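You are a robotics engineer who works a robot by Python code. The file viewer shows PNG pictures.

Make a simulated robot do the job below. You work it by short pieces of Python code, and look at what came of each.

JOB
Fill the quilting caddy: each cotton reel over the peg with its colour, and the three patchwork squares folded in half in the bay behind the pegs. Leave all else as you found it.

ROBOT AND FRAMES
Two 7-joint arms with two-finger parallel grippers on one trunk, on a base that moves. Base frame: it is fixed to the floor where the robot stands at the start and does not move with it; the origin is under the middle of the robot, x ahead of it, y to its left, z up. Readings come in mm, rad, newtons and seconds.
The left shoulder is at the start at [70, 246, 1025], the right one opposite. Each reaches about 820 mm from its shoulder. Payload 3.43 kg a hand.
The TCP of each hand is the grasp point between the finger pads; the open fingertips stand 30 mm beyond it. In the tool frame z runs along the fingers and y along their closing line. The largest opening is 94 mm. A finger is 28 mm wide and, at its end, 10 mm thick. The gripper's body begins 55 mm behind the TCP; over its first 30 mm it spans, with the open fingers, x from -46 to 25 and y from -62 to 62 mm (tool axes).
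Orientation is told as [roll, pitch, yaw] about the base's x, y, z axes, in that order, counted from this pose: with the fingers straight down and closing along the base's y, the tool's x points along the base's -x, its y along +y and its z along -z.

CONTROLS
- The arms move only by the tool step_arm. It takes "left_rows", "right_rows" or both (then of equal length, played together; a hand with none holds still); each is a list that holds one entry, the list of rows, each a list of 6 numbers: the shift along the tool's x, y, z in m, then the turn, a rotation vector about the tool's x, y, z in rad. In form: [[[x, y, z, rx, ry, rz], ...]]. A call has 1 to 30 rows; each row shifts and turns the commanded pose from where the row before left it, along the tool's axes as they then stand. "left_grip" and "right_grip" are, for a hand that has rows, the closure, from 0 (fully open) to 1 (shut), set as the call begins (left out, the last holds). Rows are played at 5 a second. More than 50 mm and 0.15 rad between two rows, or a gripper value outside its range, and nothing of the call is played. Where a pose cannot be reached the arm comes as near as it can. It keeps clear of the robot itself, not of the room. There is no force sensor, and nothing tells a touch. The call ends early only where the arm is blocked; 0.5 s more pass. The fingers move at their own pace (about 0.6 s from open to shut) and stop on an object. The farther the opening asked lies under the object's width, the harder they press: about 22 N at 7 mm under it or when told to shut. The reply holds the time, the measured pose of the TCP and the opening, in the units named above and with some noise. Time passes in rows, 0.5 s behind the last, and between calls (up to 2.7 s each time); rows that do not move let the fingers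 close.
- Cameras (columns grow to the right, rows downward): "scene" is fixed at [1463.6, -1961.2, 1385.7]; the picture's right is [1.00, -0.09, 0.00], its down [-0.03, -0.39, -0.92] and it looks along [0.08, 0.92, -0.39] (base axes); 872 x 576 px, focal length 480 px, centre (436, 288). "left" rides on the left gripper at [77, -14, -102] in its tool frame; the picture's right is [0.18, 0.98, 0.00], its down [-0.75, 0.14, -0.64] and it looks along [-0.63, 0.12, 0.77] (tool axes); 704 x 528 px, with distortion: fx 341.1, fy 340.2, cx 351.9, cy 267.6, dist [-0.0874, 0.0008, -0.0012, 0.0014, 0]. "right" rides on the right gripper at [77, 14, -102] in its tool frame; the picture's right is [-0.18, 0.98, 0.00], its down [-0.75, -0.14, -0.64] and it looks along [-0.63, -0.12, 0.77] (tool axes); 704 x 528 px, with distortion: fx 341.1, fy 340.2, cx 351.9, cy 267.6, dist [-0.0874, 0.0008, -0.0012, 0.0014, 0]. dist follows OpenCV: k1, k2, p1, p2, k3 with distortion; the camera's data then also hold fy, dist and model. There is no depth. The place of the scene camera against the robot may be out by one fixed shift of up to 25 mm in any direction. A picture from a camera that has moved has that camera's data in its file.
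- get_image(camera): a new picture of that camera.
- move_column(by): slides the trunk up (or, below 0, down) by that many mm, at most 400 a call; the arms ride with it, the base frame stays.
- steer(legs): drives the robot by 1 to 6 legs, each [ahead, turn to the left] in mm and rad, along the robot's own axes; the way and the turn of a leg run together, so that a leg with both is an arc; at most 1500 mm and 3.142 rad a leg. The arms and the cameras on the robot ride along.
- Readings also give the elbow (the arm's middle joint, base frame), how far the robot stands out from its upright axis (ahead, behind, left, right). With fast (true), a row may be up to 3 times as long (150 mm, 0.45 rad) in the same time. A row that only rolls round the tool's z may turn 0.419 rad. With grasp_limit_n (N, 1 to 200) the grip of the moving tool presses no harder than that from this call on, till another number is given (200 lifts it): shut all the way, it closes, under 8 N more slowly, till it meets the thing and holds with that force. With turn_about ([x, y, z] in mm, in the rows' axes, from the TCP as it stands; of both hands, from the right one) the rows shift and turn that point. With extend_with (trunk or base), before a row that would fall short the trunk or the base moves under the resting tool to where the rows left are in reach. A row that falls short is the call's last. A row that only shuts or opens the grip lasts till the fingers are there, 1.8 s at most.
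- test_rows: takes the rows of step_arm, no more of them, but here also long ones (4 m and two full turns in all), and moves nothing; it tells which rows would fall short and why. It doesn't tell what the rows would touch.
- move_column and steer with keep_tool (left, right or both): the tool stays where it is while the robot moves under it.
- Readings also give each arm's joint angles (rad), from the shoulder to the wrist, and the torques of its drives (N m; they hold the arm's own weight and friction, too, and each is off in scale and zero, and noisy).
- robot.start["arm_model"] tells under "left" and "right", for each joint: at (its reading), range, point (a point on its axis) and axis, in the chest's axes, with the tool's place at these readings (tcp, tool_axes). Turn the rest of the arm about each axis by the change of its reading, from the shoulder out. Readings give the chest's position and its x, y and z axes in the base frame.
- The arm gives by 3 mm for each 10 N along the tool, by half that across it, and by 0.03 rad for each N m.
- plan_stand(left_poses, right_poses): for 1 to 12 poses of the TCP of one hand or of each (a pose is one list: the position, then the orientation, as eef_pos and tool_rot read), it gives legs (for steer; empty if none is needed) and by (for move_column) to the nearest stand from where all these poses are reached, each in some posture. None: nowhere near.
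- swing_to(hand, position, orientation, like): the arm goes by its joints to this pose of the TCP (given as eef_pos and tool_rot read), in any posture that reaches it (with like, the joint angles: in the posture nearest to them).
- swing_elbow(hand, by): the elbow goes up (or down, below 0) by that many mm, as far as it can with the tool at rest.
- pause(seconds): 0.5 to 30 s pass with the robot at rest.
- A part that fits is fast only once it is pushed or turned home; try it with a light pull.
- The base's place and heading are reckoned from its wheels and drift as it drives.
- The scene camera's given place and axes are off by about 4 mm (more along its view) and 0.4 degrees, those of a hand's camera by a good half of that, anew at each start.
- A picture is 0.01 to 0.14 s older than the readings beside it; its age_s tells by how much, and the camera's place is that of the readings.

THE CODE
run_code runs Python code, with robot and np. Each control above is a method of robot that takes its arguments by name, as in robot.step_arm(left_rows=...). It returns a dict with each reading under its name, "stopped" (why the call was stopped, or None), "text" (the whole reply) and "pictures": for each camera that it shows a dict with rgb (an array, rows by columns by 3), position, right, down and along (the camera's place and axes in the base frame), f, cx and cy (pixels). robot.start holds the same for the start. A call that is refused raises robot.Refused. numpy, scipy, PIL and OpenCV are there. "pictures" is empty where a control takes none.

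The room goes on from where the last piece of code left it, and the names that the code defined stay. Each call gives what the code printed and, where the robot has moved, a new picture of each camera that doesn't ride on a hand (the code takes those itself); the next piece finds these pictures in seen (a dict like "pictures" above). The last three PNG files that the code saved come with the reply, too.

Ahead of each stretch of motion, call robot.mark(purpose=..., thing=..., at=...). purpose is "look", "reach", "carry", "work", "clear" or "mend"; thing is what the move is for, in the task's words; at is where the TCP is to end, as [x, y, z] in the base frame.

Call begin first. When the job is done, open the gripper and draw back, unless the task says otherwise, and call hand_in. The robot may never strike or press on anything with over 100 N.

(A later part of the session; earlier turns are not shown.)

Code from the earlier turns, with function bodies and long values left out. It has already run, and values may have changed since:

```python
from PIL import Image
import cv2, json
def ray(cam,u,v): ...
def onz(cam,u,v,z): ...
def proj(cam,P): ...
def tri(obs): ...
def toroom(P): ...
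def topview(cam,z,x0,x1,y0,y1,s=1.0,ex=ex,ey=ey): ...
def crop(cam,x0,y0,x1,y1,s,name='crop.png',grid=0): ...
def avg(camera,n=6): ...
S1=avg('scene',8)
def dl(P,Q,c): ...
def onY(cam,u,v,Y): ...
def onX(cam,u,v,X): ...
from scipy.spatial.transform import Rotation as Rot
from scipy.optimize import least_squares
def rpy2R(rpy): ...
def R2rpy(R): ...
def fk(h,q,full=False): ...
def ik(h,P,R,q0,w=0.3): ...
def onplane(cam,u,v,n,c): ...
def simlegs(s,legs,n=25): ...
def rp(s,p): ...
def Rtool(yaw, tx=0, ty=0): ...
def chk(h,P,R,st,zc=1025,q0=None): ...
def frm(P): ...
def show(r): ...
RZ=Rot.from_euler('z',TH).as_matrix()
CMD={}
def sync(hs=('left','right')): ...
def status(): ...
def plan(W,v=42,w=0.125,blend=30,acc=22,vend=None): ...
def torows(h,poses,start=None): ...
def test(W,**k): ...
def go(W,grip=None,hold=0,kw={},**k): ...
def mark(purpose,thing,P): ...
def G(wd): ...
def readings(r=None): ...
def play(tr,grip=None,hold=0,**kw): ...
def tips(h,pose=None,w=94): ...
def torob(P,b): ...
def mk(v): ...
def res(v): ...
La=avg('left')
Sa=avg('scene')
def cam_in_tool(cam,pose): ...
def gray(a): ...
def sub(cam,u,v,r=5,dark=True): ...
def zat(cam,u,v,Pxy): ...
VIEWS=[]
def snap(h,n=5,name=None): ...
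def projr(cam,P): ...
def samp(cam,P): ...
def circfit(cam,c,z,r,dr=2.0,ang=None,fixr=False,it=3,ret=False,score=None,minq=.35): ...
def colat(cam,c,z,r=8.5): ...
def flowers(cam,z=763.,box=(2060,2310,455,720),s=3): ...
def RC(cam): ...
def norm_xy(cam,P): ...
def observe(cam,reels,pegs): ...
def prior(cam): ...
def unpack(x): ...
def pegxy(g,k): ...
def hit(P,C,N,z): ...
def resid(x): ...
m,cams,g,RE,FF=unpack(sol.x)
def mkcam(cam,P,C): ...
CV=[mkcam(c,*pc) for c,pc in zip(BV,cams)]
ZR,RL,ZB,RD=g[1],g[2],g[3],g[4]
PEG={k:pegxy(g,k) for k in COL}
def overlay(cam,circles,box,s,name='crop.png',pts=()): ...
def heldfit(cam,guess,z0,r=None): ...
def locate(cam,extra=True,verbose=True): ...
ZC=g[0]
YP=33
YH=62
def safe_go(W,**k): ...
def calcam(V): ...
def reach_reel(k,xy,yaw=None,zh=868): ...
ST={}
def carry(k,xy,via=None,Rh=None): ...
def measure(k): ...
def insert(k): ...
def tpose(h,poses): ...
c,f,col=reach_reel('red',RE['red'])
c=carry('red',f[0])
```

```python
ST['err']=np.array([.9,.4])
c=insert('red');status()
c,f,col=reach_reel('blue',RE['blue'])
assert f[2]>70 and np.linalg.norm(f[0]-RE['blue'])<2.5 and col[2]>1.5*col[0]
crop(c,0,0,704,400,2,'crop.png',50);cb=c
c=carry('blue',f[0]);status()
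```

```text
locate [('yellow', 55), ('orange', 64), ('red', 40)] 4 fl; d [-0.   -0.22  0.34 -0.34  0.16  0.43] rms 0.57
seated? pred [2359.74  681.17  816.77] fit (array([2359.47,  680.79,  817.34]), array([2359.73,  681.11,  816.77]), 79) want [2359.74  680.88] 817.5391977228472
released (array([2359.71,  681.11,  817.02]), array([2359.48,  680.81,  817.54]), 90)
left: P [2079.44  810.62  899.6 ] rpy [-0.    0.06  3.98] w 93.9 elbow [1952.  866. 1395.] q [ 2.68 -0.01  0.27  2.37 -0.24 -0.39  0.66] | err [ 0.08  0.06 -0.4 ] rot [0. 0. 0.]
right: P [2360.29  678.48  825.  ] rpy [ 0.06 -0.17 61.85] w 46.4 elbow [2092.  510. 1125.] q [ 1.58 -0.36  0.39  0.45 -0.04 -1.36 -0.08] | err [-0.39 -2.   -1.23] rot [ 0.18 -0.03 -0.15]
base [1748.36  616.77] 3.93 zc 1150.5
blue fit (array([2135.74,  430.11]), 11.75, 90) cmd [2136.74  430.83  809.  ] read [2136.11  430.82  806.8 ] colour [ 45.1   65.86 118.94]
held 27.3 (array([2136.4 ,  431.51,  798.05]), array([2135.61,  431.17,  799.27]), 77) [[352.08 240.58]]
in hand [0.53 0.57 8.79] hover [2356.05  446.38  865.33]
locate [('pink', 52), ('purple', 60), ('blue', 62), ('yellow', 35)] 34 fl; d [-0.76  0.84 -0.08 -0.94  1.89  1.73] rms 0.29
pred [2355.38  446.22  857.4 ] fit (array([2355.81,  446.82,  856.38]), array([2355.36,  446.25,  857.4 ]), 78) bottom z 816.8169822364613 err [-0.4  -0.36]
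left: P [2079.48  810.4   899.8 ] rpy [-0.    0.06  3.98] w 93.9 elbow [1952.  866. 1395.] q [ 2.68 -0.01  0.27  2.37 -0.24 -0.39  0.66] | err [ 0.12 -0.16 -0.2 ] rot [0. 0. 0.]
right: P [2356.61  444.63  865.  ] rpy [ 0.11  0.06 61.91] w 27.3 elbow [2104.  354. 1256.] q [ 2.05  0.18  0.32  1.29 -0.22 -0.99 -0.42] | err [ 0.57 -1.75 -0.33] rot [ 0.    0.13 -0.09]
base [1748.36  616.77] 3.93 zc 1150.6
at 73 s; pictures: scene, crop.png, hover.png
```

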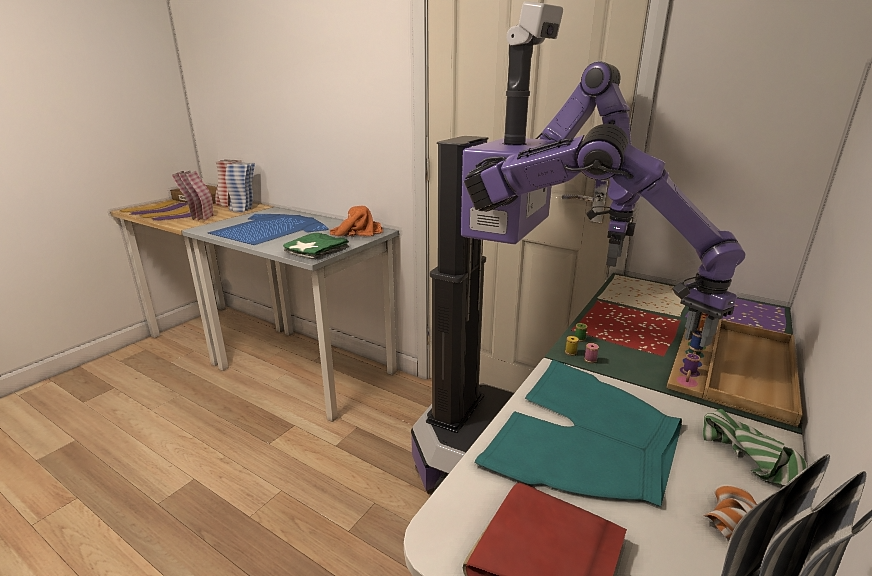

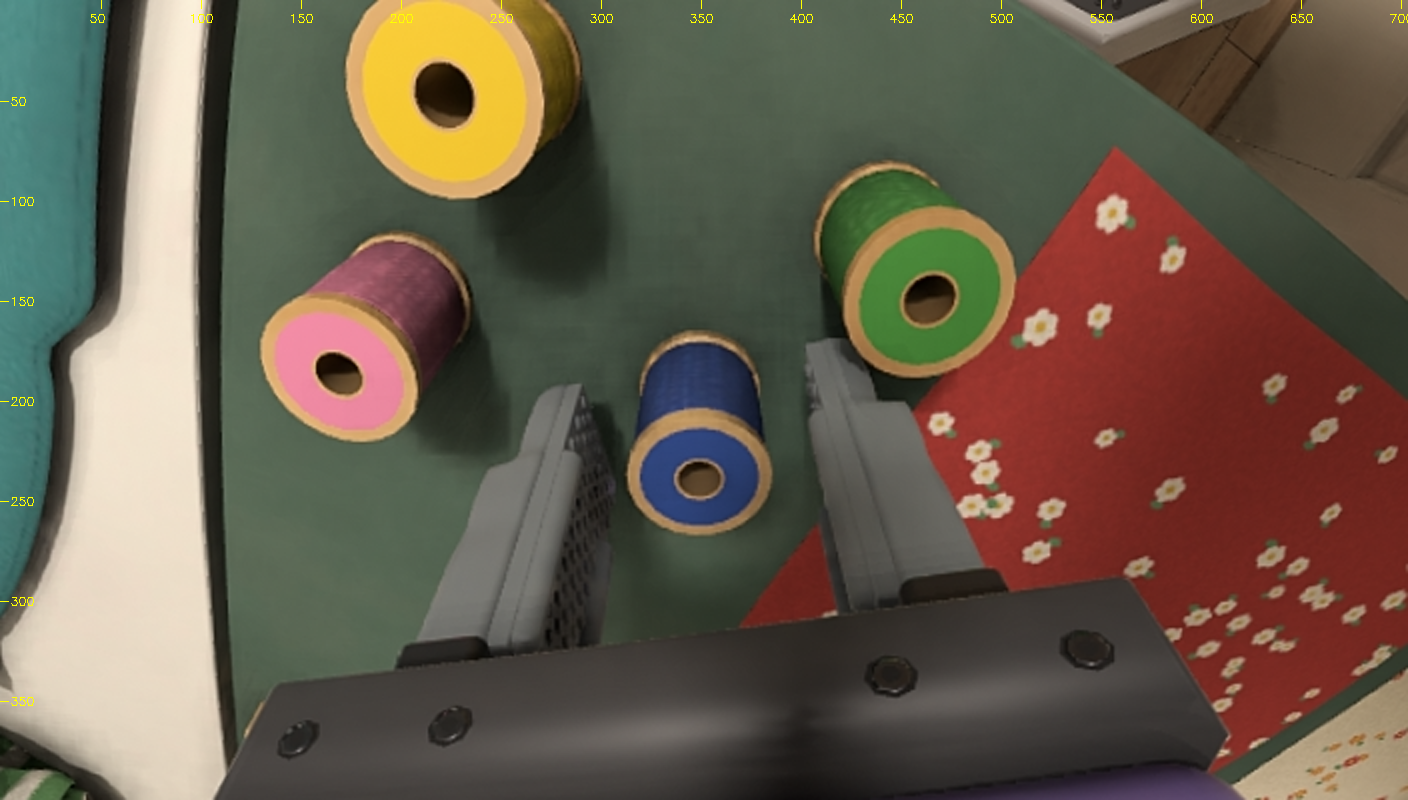

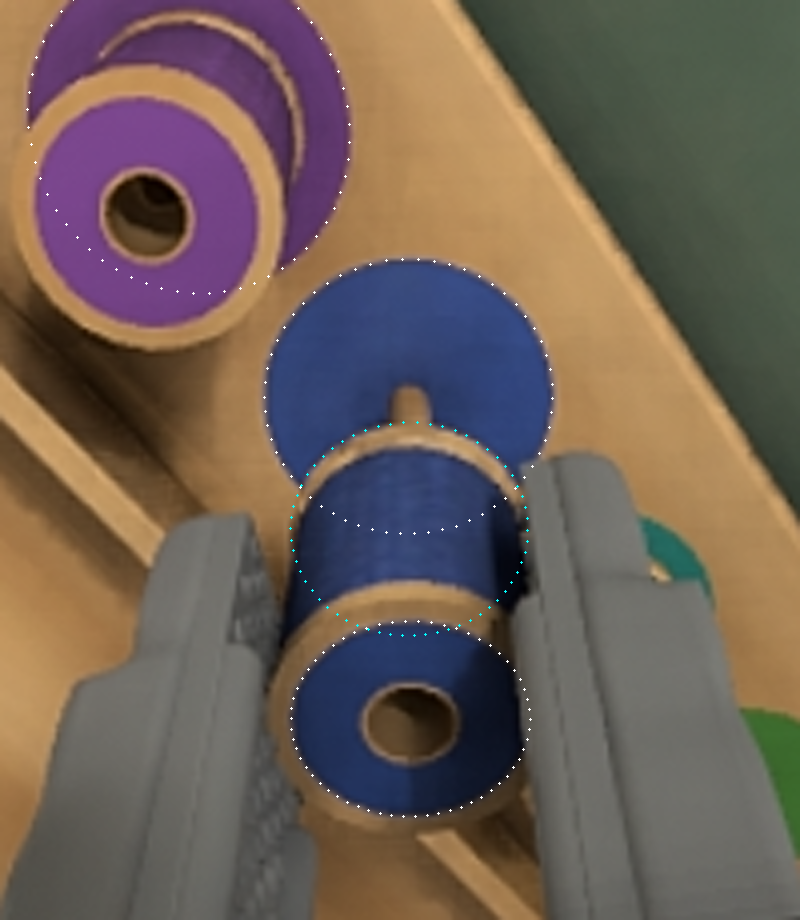

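```python
for k,(u,v) in dict(green=(465,149),yellow=(222,47),pink=(169,187)).items():
    p=toroom(onz(cb,u,v,ZR));print(k,heldfit(cb,p,ZR),RE.get(k))
RE['yellow']=heldfit(cb,toroom(onz(cb,222,47,ZR)),ZR)[0][:2]+[.3,.3]
c=insert('blue')
c,f,col=reach_reel('pink',RE['pink']);status()
assert f[2]>70 and np.linalg.norm(f[0]-RE['pink'])<2.5
crop(c,0,0,704,400,2,'crop.png',50);cb=c
c=carry('pink',f[0]);status()
```

```text
green (array([2087.38,  452.24,  798.16]), array([2087.14,  451.73,  799.27]), 90) [2087.36  452.64]
yellow (array([2087.68,  370.66,  798.25]), array([2087.46,  370.94,  799.27]), 81) None
pink (array([2139.46,  360.31,  798.3 ]), array([2138.8 ,  360.67,  799.27]), 90) [2139.93  360.5 ]
locate [('pink', 53), ('purple', 62), ('blue', 43)] 28 fl; d [-0.25  0.23  0.26  0.84  1.38 -0.74] rms 0.47
seated? pred [2355.61  446.21  818.9 ] fit (array([2356.06,  446.81,  817.88]), array([2355.61,  446.24,  818.9 ]), 79) want [2355.1   446.18] 817.5391977228472
released (array([2355.75,  446.86,  817.24]), array([2355.62,  446.7 ,  817.54]), 90)
pink fit (array([2140.2 ,  360.02]), 11.91, 90) cmd [2139.93  360.5   809.  ] read [2140.61  359.88  808.8 ] colour [175.07  97.04 114.03]
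left: P [2079.36  810.56  899.8 ] rpy [-0.    0.06  3.98] w 93.9 elbow [1952.  866. 1395.] q [ 2.68 -0.01  0.27  2.37 -0.24 -0.39  0.66] | err [ 0.   0.  -0.2] rot [0. 0. 0.]
right: P [2140.61  359.88  808.8 ] rpy [ 0.   -0.11 33.03] w 46.2 elbow [2062.  344. 1328.] q [ 2.33  0.15 -0.07  2.19 -0.38 -0.17 -0.21] | err [ 0.68 -0.62 -0.2 ] rot [ 0.06 -0.1   0.03]
base [1748.36  616.77] 3.93 zc 1150.6
held 27.4 (array([2140.73,  359.22,  799.95]), array([2141.18,  359.41,  799.27]), 79) [[352.13 241.19]]
in hand [-0.51  0.25  9.8 ] hover [2353.42  351.73  866.34]
locate [('pink', 68), ('blue', 29), ('teal', 28)] 29 fl; d [-0.09  0.15  0.11  0.14  2.11  0.46] rms 0.35
pred [2351.83  352.44  856.05] fit (array([2351.78,  352.49,  855.96]), array([2351.74,  352.43,  856.05]), 67) bottom z 815.9317795859641 err [ 1.48 -0.16]
left: P [2079.42  810.48  899.8 ] rpy [-0.    0.06  3.98] w 93.9 elbow [1952.  866. 1395.] q [ 2.68 -0.01  0.27  2.37 -0.23 -0.39  0.67] | err [ 0.06 -0.08 -0.2 ] rot [0. 0. 0.]
right: P [2352.51  351.25  864.3 ] rpy [ 0.    0.   61.79] w 27.4 elbow [2093.  294. 1258.] q [ 2.09  0.37  0.26  1.34 -0.29 -0.98 -0.56] | err [-0.91 -0.48 -2.04] rot [ 0.    0.   -0.21]
base [1748.36  616.77] 3.93 zc 1149.9
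at 82 s; pictures: scene, crop.png, hover.png
```

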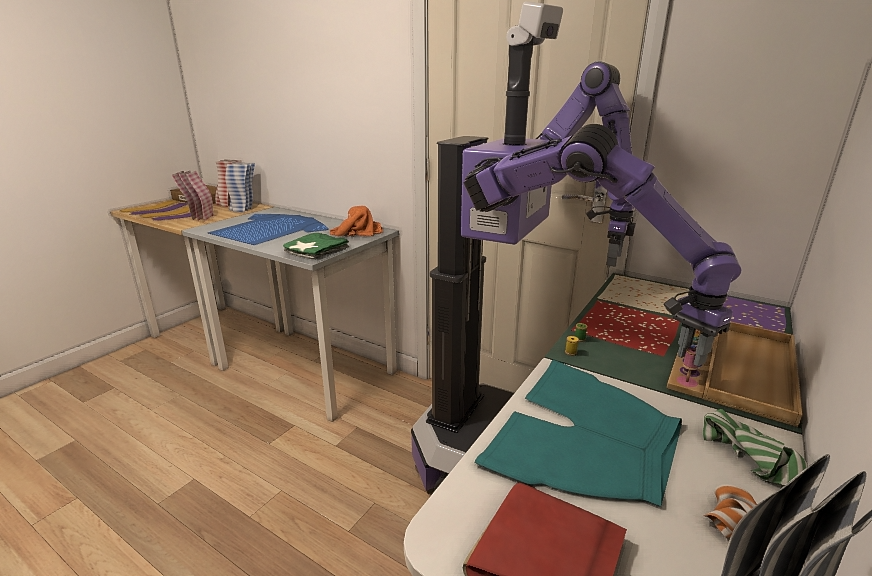

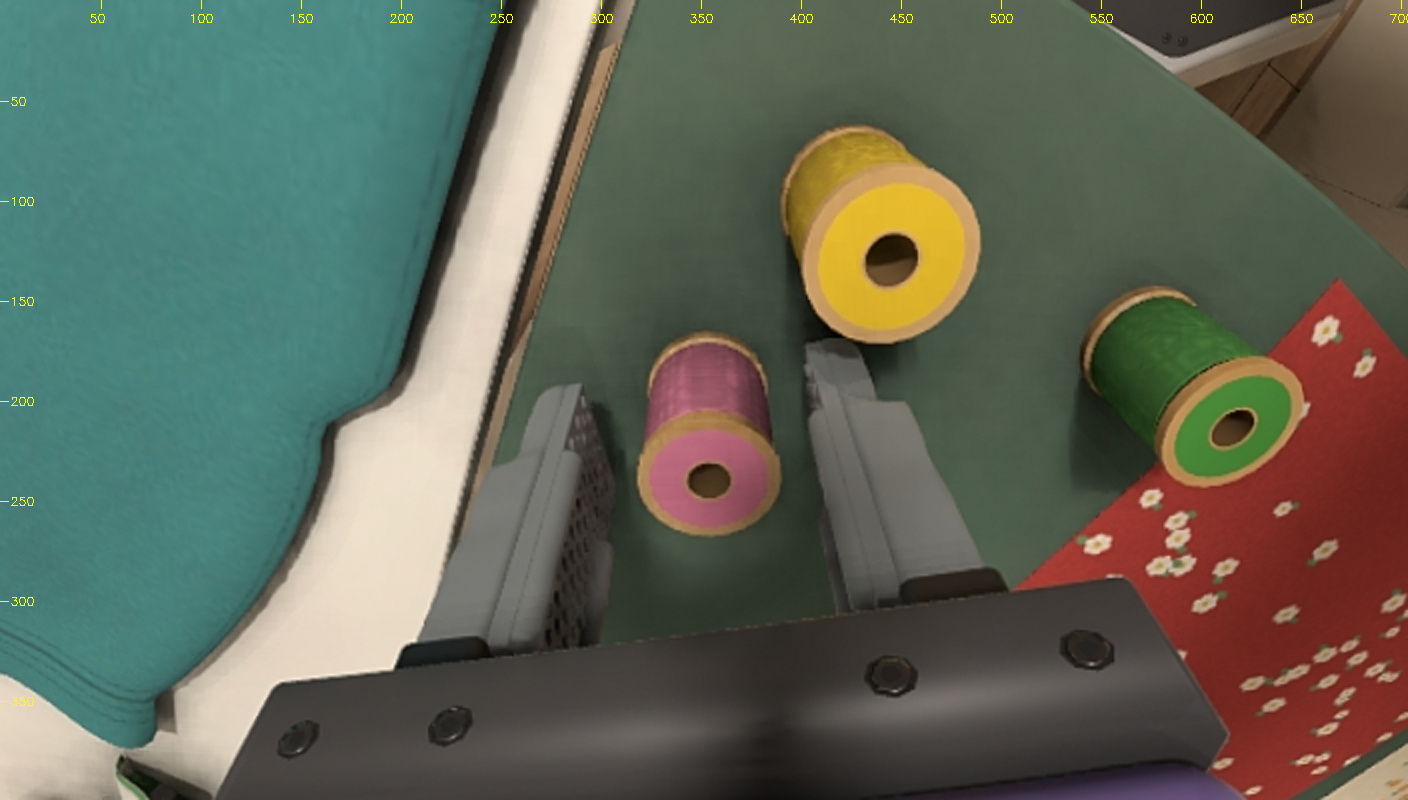

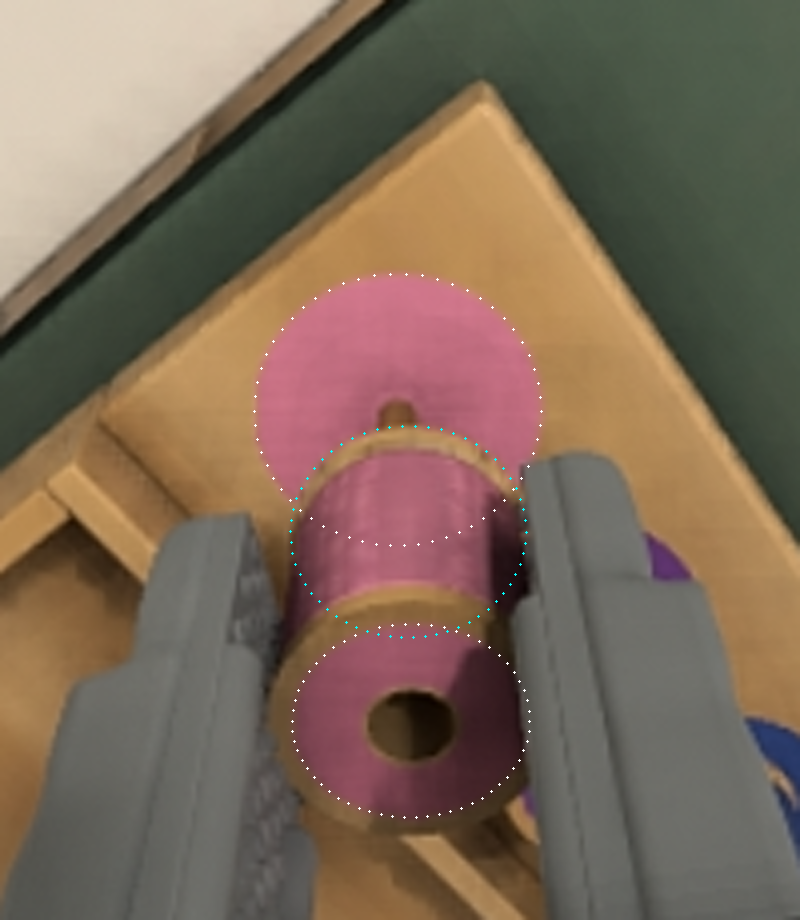

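```python
print(heldfit(cb,toroom(onz(cb,445,130,ZR)),ZR),RE['yellow'])
ST['err']*=.75
c=insert('pink')
# predicted joint path for the near reels
o=readings();st=o['base']
for nm in ('green','yellow'):
    q=o['right_q']
    for P,R in plan({'right':[(np.r_[CMD['right'][0][:2],870],CMD['right'][1]),(np.r_[RE[nm],858],Rtool(YP)),(np.r_[RE[nm],809],Rtool(YP))]},v=[28,40,20],blend=[14,12],acc=16)['right'][::2]:
        q,e,el=chk('right',P,R,st,o['zc'],q);print(nm,P,q,e)
```

```text
(array([2088.46,  370.56,  799.2 ]), array([2088.45,  370.53,  799.27]), 90) [2087.98  370.96]
locate [('pink', 51)] 22 fl; d [-0.7  -0.1   0.75  0.52  0.06  1.12] rms 0.45
seated? pred [2354.04  353.59  819.15] fit (array([2353.96,  353.58,  819.18]), array([2353.97,  353.6 ,  819.15]), 65) want [2353.24  352.3 ] 817.5391977228472
released (array([2353.88,  353.52,  817.28]), array([2353.77,  353.37,  817.54]), 87)
green [2354.53  351.61  841.87] [ 2.02  0.36  0.26  1.3  -0.3  -0.94 -0.57] 0.0
green [2324.06  363.13  868.63] [ 2.18  0.34  0.2   1.5  -0.31 -0.89 -0.48] 0.0
green [2250.32  391.02  865.32] [ 2.34  0.24  0.12  1.84 -0.33 -0.65 -0.31] 0.0
green [2176.58  418.9   862.01] [ 2.46  0.1   0.1   2.12 -0.29 -0.42 -0.18] 0.0
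green [2107.22  445.13  858.89] [ 2.54 -0.05  0.16  2.35 -0.22 -0.23 -0.05] 0.0
green [2087.36  452.64  835.55] [ 2.47 -0.12  0.18  2.37 -0.21 -0.1  -0.03] 0.0
green [2087.36  452.64  809.  ] [ 2.36 -0.15  0.16  2.33 -0.22 -0.03 -0.05] 0.0
yellow [2354.53  351.61  841.11] [ 2.02  0.36  0.26  1.3  -0.3  -0.94 -0.57] 0.0
yellow [2326.26  353.66  868.73] [ 2.18  0.36  0.2   1.49 -0.31 -0.9  -0.5 ] 0.0
yellow [2250.45  359.17  865.31] [ 2.35  0.31  0.07  1.84 -0.35 -0.65 -0.37] 0.0
yellow [2174.64  364.67  861.9 ] [ 2.48  0.22 -0.02  2.14 -0.36 -0.42 -0.28] 0.0
yellow [2105.07  369.72  858.77] [ 2.56  0.12 -0.06  2.39 -0.34 -0.2  -0.22] 0.0
yellow [2087.98  370.96  834.14] [ 2.46  0.08 -0.06  2.41 -0.35 -0.07 -0.22] 0.0
yellow [2087.98  370.96  809.  ] [ 2.36  0.06 -0.06  2.36 -0.36  0.01 -0.24] 0.0
at 84 s; pictures: scene
```

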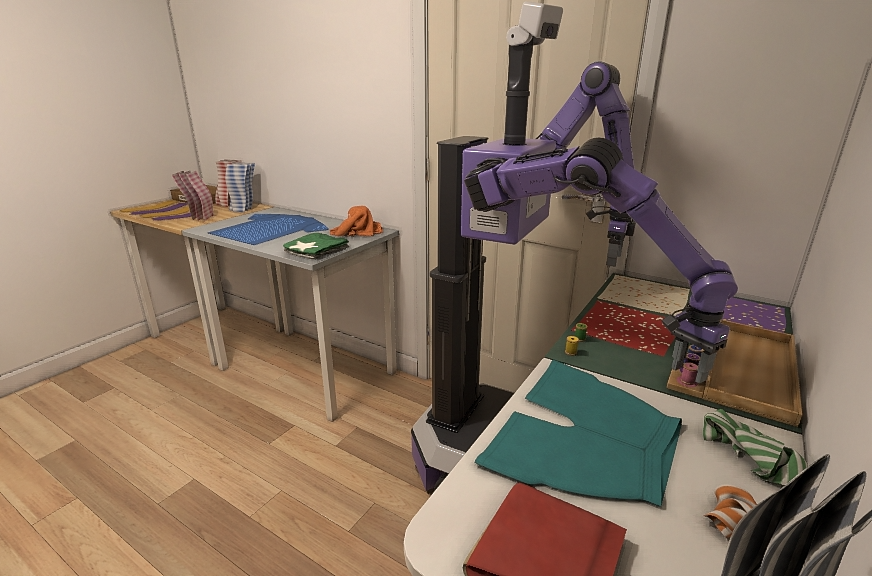

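```python
RE['yellow']=np.array([2088.1,370.8])
c,f,col=reach_reel('green',RE['green'],yaw=YH,zh=862);status()
crop(c,0,0,704,400,2,'crop.png',50);cb=c
assert f[2]>70 and np.linalg.norm(f[0]-RE['green'])<2.5
c=carry('green',f[0]);status()
```

```text
green fit (array([2087.65,  451.84]), 11.87, 90) cmd [2087.36  452.64  809.  ] read [2087.54  452.77  809.8 ] colour [ 61.38 113.23  47.57]
left: P [2079.42  810.48  899.7 ] rpy [-0.    0.06  3.98] w 93.9 elbow [1952.  866. 1395.] q [ 2.68 -0.01  0.27  2.37 -0.23 -0.39  0.67] | err [ 0.06 -0.08 -0.3 ] rot [0. 0. 0.]
right: P [2087.54  452.77  809.8 ] rpy [ 0.    0.   61.79] w 46.4 elbow [2055.  435. 1331.] q [ 2.37 -0.14  0.16  2.33 -0.51 -0.03 -0.27] | err [0.18 0.12 0.8 ] rot [ 0.    0.   -0.21]
base [1748.36  616.77] 3.93 zc 1149.9
held 27.5 (array([2086.52,  452.17,  799.19]), array([2086.49,  452.12,  799.27]), 79) [[351.35 235.94]]
in hand [ 1.05  0.56 10.82] hover [2358.14  540.72  867.36]
locate [('blue', 37), ('teal', 61), ('green', 64), ('red', 30)] 23 fl; d [-0.52 -0.13 -0.2  -1.61 -0.78  1.37] rms 0.41
pred [2357.74  540.62  856.46] fit (array([2357.74,  540.66,  856.33]), array([2357.68,  540.59,  856.46]), 78) bottom z 816.321081452801 err [-0.76 -0.57]
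left: P [2079.36  810.56  899.8 ] rpy [-0.    0.06  3.98] w 93.9 elbow [1952.  866. 1395.] q [ 2.68 -0.01  0.27  2.37 -0.24 -0.39  0.66] | err [ 0.   0.  -0.2] rot [0. 0. 0.]
right: P [2359.1  541.8  866.3] rpy [ 0.    0.   61.79] w 27.5 elbow [2111.  410. 1239.] q [ 1.98 -0.01  0.39  1.14 -0.17 -1.07 -0.26] | err [ 0.96  1.08 -1.06] rot [ 0.    0.   -0.21]
base [1748.36  616.77] 3.93 zc 1150.6
at 91 s; pictures: scene, crop.png, hover.png
```

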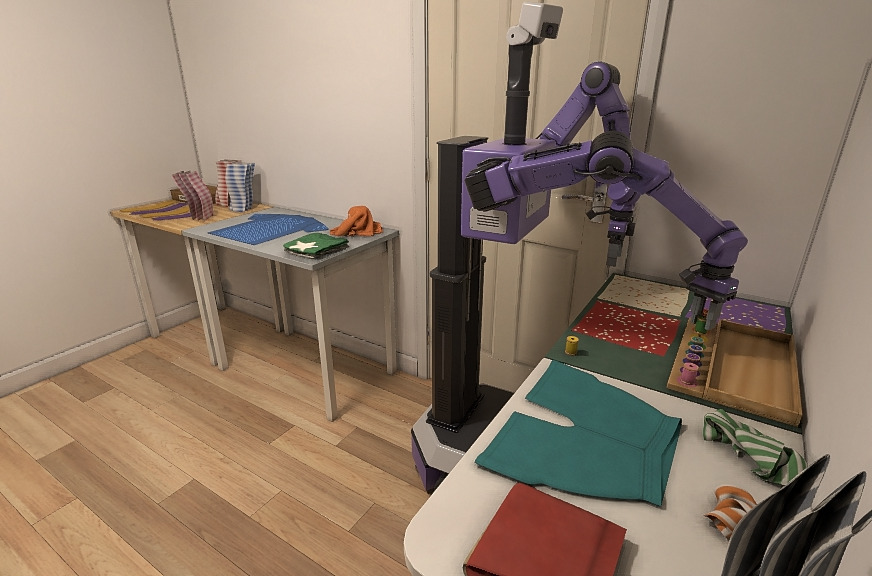

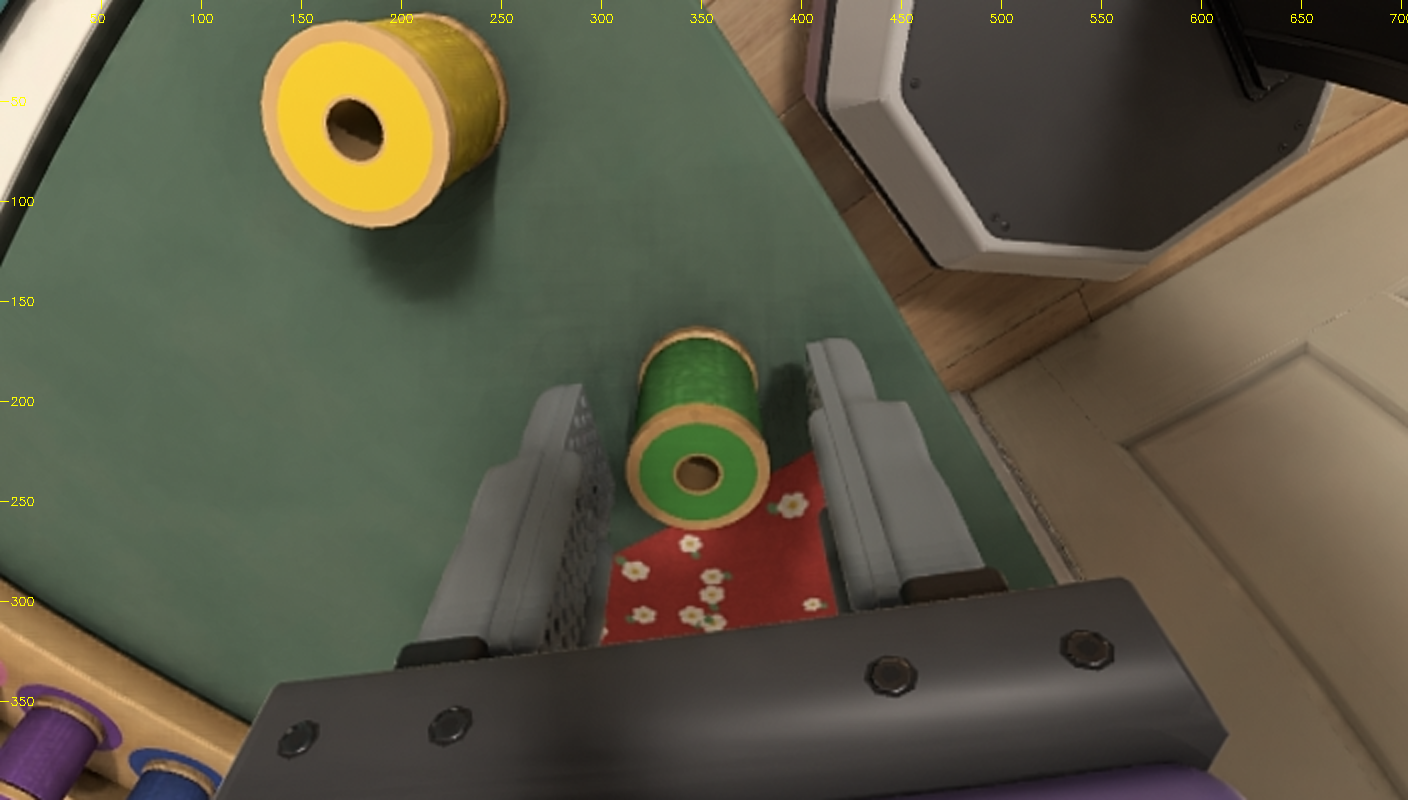

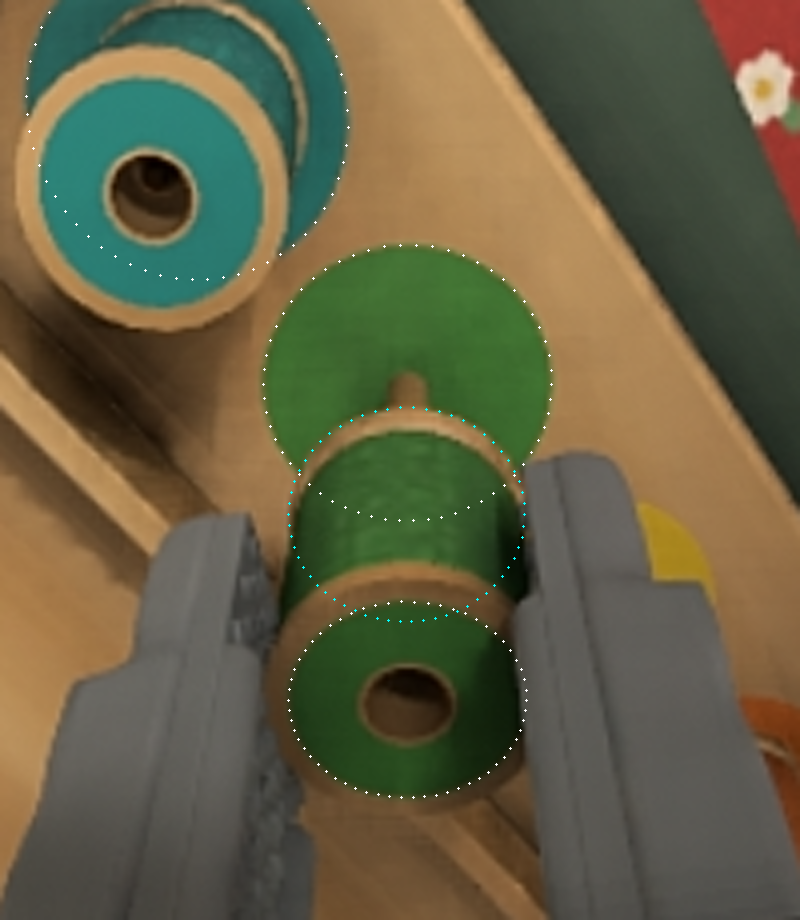

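```python
Cgreen=cb
c=insert('green')
c,f,col=reach_reel('yellow',RE['yellow'],yaw=YH,zh=862);status()
crop(c,0,0,704,400,2,'crop.png',50);Cyellow=c
assert f[2]>70 and np.linalg.norm(f[0]-RE['yellow'])<2.5
c=carry('yellow',f[0]);status()
```

```text
locate [('blue', 34), ('teal', 64), ('green', 43), ('yellow', 31)] 24 fl; d [-0.24 -0.14  0.8  -0.52 -2.38  0.2 ] rms 0.99
seated? pred [2357.    540.95  819.18] fit (array([2357.  ,  541.  ,  819.03]), array([2356.93,  540.92,  819.18]), 79) want [2356.95  540.06] 817.5391977228472
released (array([2356.88,  541.12,  817.13]), array([2356.7 ,  540.9 ,  817.54]), 90)
yellow fit (array([2086.92,  370.49]), 14.46, 70) cmd [2088.1  370.8  809. ] read [2087.08  371.8   808.4 ] colour [196.91 159.26  36.38]
left: P [2079.42  810.48  899.8 ] rpy [-0.    0.06  3.98] w 93.9 elbow [1952.  866. 1395.] q [ 2.68 -0.01  0.27  2.37 -0.24 -0.39  0.66] | err [ 0.06 -0.08 -0.2 ] rot [0. 0. 0.]
right: P [2087.08  371.8   808.4 ] rpy [ 0.    0.   61.79] w 45.6 elbow [2061.  373. 1332.] q [ 2.35  0.06 -0.07  2.36 -0.68  0.01 -0.42] | err [-1.02  1.   -0.6 ] rot [ 0.    0.   -0.21]
base [1748.36  616.77] 3.93 zc 1150.4
Traceback (most recent call last):
  File "code47", line 6, in <module>
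    assert f[2]>70 and np.linalg.norm(f[0]-RE['yellow'])<2.5
           ^^^^^^^^^^^^^^^^^^^^^^^^^^^^^^^^^^^^^^^^^^^^^^^^^
AssertionError
at 96 s; pictures: scene, crop.png
```

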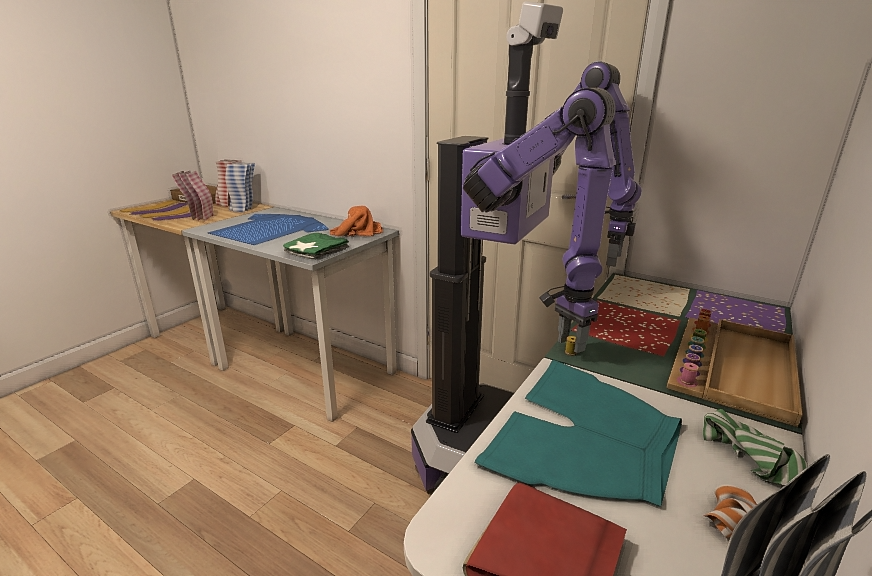

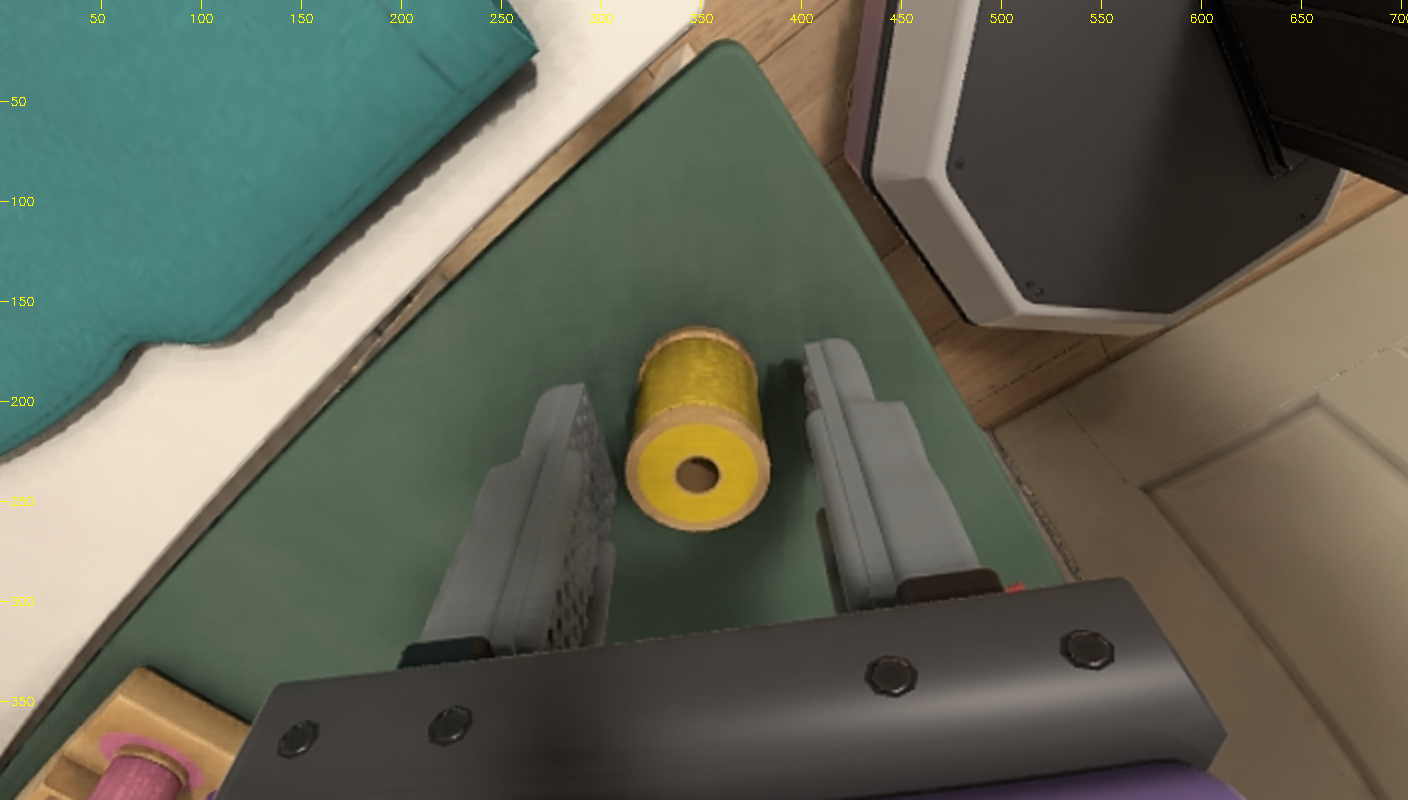

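```python
def heldfit(cam,guess,z0,r=None):
    r=r or RL
    c,rr,E=circfit(cam,guess,z0,r,1.5,ret=True,it=4,score=lambda I:I[...,2]/(I[...,0]+I[...,1]+1));o=RZ.T@cam['position'];k=r/rr
    return o+(np.r_[c,z0]-o)*k,np.r_[c,z0],len(E)
print(heldfit(c,f[0],ZR))
c=carry('yellow',f[0]+[-.6,.3]);status()
```

```text
(array([2086.77,  370.25,  799.93]), array([2087.06,  370.6 ,  799.27]), 90)
held 27.4 (array([2085.23,  370.52,  801.23]), array([2086.08,  371.6 ,  799.27]), 75) [[351.59 239.01]]
in hand [0.29 0.5  9.47] hover [2358.67  587.02  866.01]
locate [('green', 60), ('yellow', 67), ('red', 30)] 14 fl; d [-0.58  0.28 -0.28  0.16  0.2   1.9 ] rms 0.37
pred [2357.19  587.63  856.13] fit (array([2356.4 ,  586.5 ,  857.89]), array([2357.17,  587.47,  856.13]), 76) bottom z 816.9371836466718 err [1.1  0.01]
left: P [2079.42  810.48  899.8 ] rpy [-0.    0.06  3.98] w 93.9 elbow [1952.  866. 1395.] q [ 2.68 -0.01  0.27  2.37 -0.24 -0.39  0.66] | err [ 0.06 -0.08 -0.2 ] rot [0. 0. 0.]
right: P [2358.06  587.77  865.2 ] rpy [ 0.    0.   61.79] w 27.4 elbow [2109.  443. 1226.] q [ 1.93 -0.11  0.41  1.03 -0.12 -1.12 -0.2 ] | err [-0.61  0.76 -0.81] rot [ 0.    0.   -0.21]
base [1748.36  616.77] 3.93 zc 1150.4
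at 100 s; pictures: scene, hover.png
```

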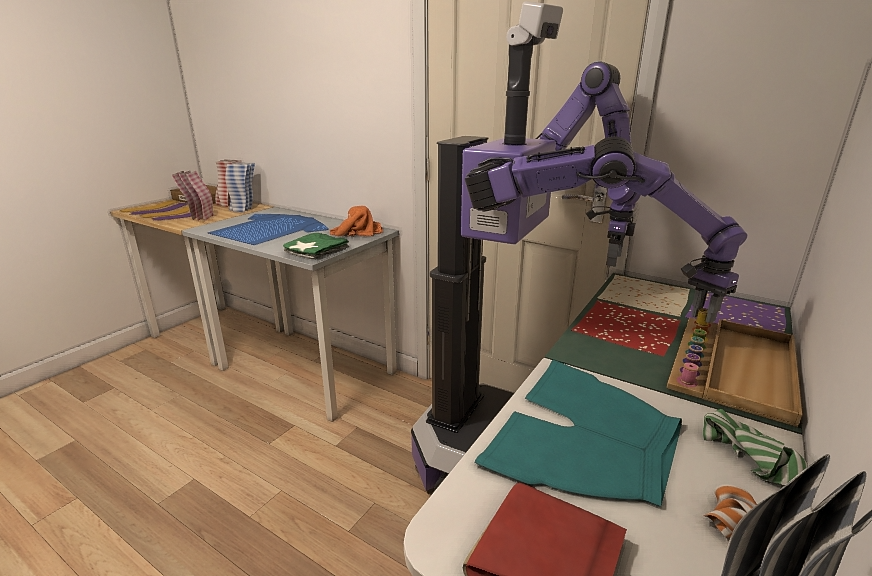

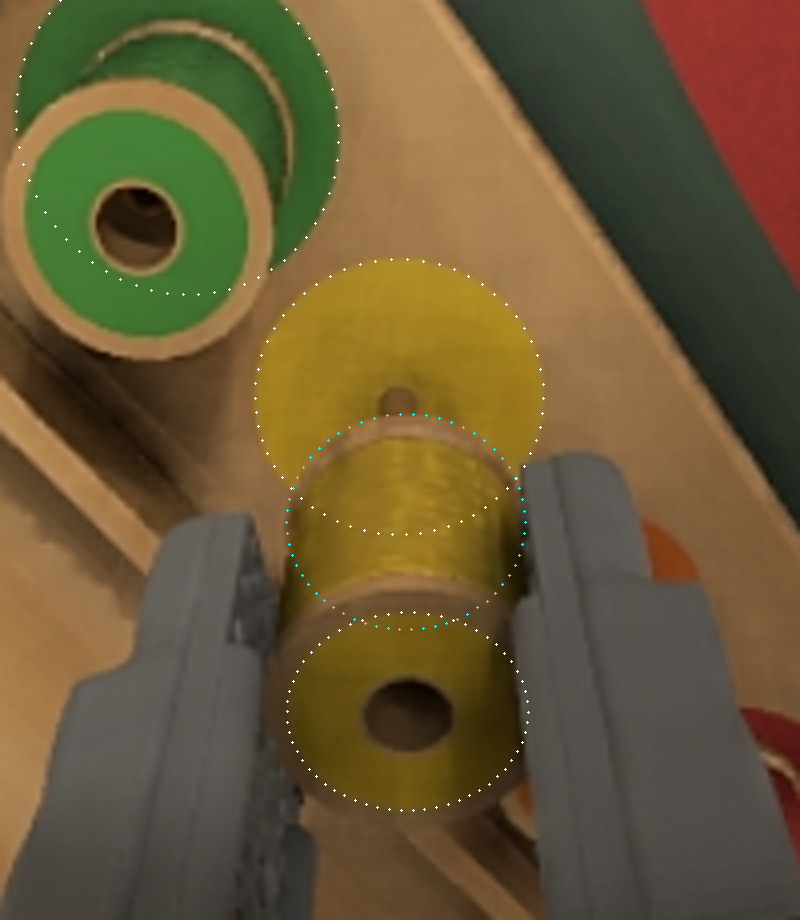

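```python
ST['err']=np.array([.6,-.5]);ST['top'][2]=856.4
try: c=insert('yellow')
except RuntimeError as e: print(e)
status()
def gridtv(cam,z,x0,x1,y0,y1,s,step=20):
    a=topview(cam,z,x0,x1,y0,y1,s).copy()
    for X in range(int(x0//step+1)*step,int(x1),step):
        i=int((x1-X)*s);cv2.line(a,(0,i),(8,i),(0,255,255),1);cv2.putText(a,str(X),(10,i+4),0,0.38,(0,255,255),1)
    for Y in range(int(y0//step+1)*step,int(y1),step):
        j=int((y1-Y)*s);cv2.line(a,(j,0),(j,8),(0,255,255),1);cv2.putText(a,str(Y),(j-10,20),0,0.38,(0,255,255),1)
    return a
Image.fromarray(gridtv(CV[0],ZC,2100,2620,290,1020,2)).save('tv.png')
Lc=snap('left',name='left rest')
Image.fromarray(gridtv(Lc,ZC,2020,2340,520,1060,2.6)).save('tv2.png')
```

```text
locate [('teal', 36), ('green', 62), ('yellow', 51), ('red', 30)] 15 fl; d [0.8  0.31 0.66 0.25 0.54 1.71] rms 0.44
seated? pred [2359.03  586.89  818.26] fit (array([2358.23,  585.84,  819.98]), array([2358.98,  586.79,  818.26]), 77) want [2357.88  587.  ] 817.5391977228472
released (array([2358.36,  586.07,  818.03]), array([2358.57,  586.33,  817.54]), 89)
left: P [2079.36  810.56  899.7 ] rpy [-0.    0.06  3.98] w 93.9 elbow [1952.  866. 1395.] q [ 2.68 -0.01  0.27  2.37 -0.24 -0.39  0.66] | err [ 0.   0.  -0.3] rot [0. 0. 0.]
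right: P [2358.52  587.    826.3 ] rpy [ 0.    0.   61.79] w 46.2 elbow [2112.  448. 1196.] q [ 1.83 -0.13  0.39  0.96 -0.14 -1.08 -0.22] | err [-0.74  0.48 -1.15] rot [ 0.    0.   -0.21]
base [1748.36  616.77] 3.93 zc 1150.4
at 102 s; pictures: scene, tv.png, tv2.png
```

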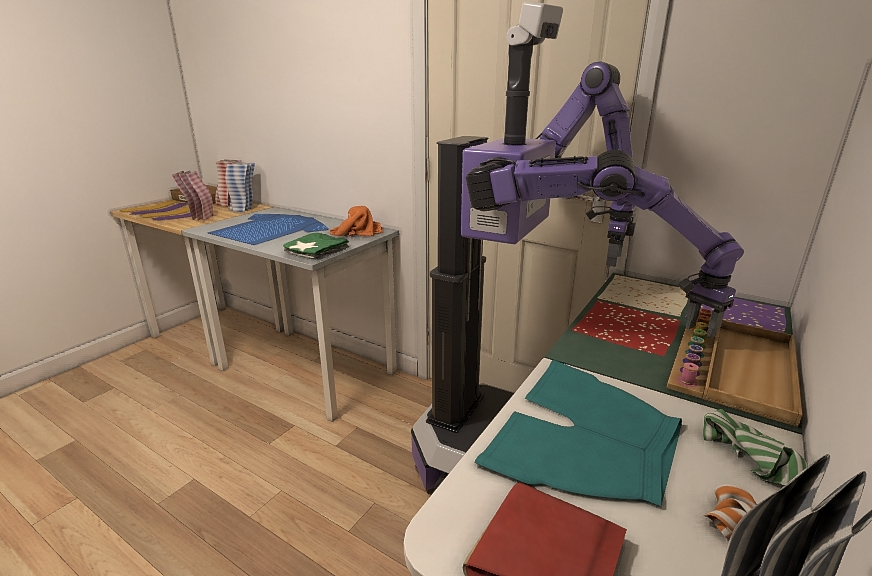

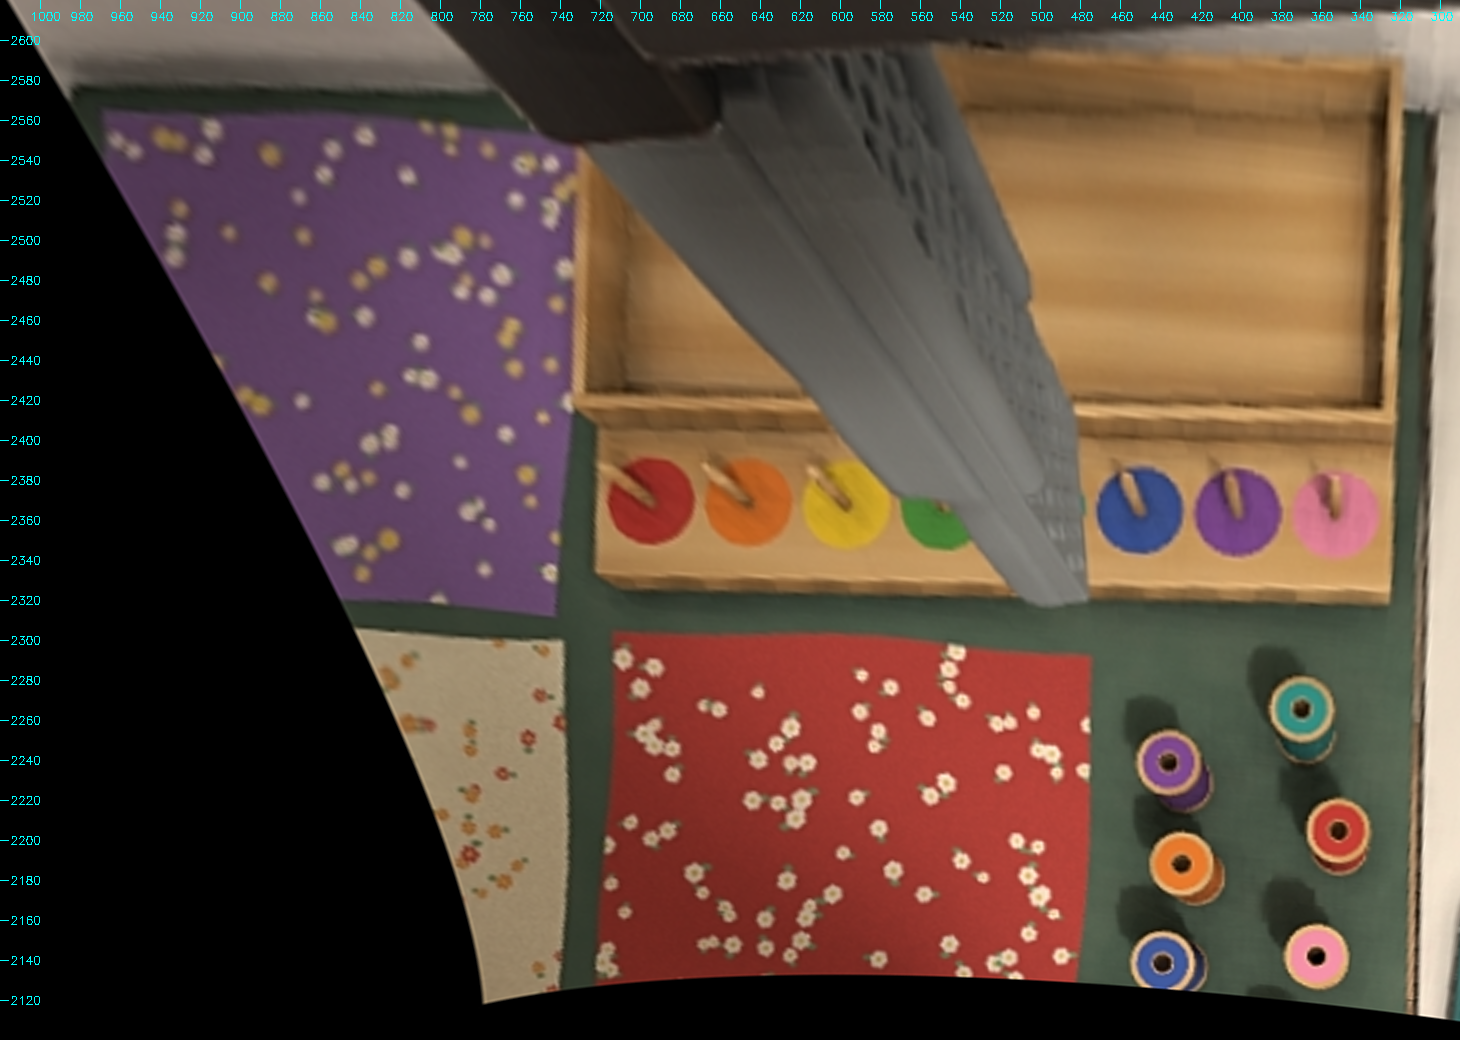

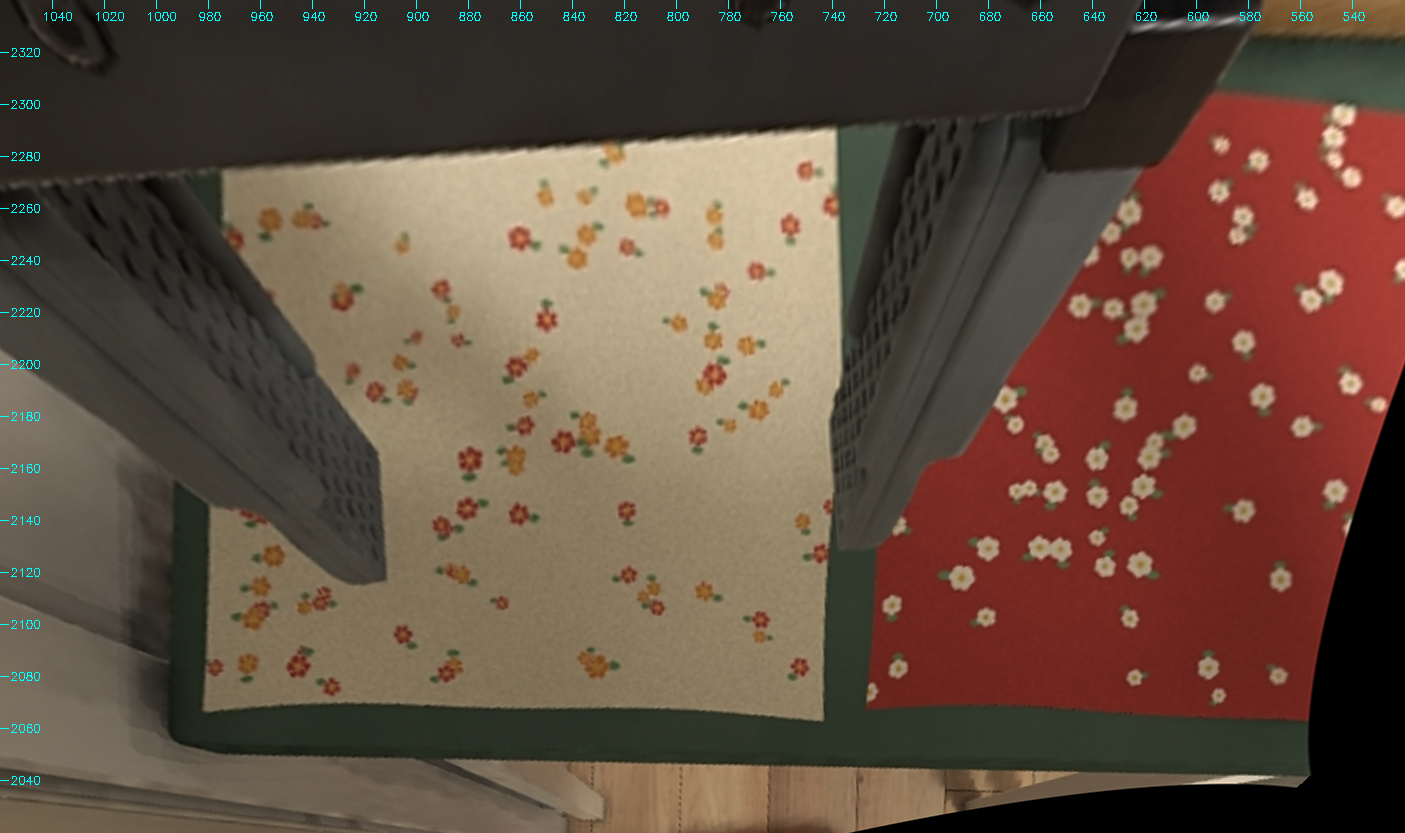

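```python
RE['green']=np.array([2087.5,452.3]);RE['yellow']=np.array([2087.8,370.7])
hs=dict(green=(581,325.1),yellow=(571.9,338.2),pink=(591.9,345.6),orange=(615.3,339.3),red=(615.5,353.9),purple=(635.6,343.2),tealA=(641.7,357.1))
cor=[(np.r_[RE[k],ZR],uv) for k,uv in hs.items()]
cor+=[(np.r_[PEG['pink'],ZB],(686.8,380.5)),(np.r_[PEG['purple'],ZB],(689.4,371.2)),(np.r_[PEG['blue'],ZB],(691.9,362)),(np.r_[PEG['teal'],ZB],(694,353.2)),(np.r_[PEG['green'],ZB],(696.4,345.2)),(np.r_[PEG['yellow'],ZB],(698.5,337.5)),(np.r_[PEG['red'],ZB],(702.3,323.3))]
cor+=[(np.array([2292,475,ZC]),(663.8,356)),(np.array([2304,713,ZC]),(680.2,319.6)),(np.array([2300,738,ZC]),(680.3,316.2)),(np.array([2312,742,ZC]),(684.7,316.6)),(np.array([2565,968,ZC]),(784.3,307.3)),(np.array([2065,726,ZC]),(597,300.2))]
Ps=RZ.T@Sa['position'];Cs=RC(Sa)
def scam(x,cam=None): return mkcam(cam or Sa,Ps+x[:3],Rot.from_rotvec(x[3:]/1000).as_matrix()@Cs)
def f_(x): return np.r_[np.ravel([projr(scam(x),P)[0]-uv for P,uv in cor])/.3,x[:3]/30,x[3:5]/6,x[5]/25]
s=least_squares(f_,np.zeros(6),loss='soft_l1');XS=s.x;print(XS,np.round(s.fun[:-6]*.3,1));SC=scam(XS)
def scene(n=6): return scam(XS,avg('scene',n))
S2=scam(XS,S1)
Image.fromarray(gridtv(S2,ZC,2000,2620,290,1060,1.8)).save('tv.png')
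print('wall corner rays',[ (onY(SC,u,v,Y).round()) for u,v in [(790,302),(830,185)] for Y in (995,1010,1025)])
print('left cam floor',[toroom(onz(La,u,v,0)).round() for u,v in [(436,39),(452,0),(402,53)]])
crop(La,380,0,704,330,4,'c2.png',20)
Cr=[v for v in VIEWS if v['name']=='hover red'][0];crop(Cr,0,0,704,528,2,'crop.png',50)
```

```text
[ -7.19 -22.96   0.85   0.84  -0.44 -15.77] [ 0.   0.2  0.1  0.2  0.1  0.   0.3  0.1 -0.1 -0.1  0.  -0.  -0.  -0.  -0.1  0.5 -0.  -0.1 -0.  -0.1  0.2  0.   0.  -0.1  0.  -0.1  0.   0.  -0.3 -0.3 -0.   0.2 -0.6
 -0.1 -0.3 -0.1  0.4  0.2 -0.  -0.1]
wall corner rays [array([2577.,  995.,  770.]), array([2579., 1010.,  765.]), array([2581., 1025.,  759.]), array([2582.,  995., 1127.]), array([2584., 1010., 1125.]), array([2586., 1025., 1122.])]
left cam floor [array([2033., 1019.,    0.]), array([1942., 1024.,    0.]), array([2087.,  946.,    0.])]
at 102 s; pictures: tv.png, c2.png, crop.png
```

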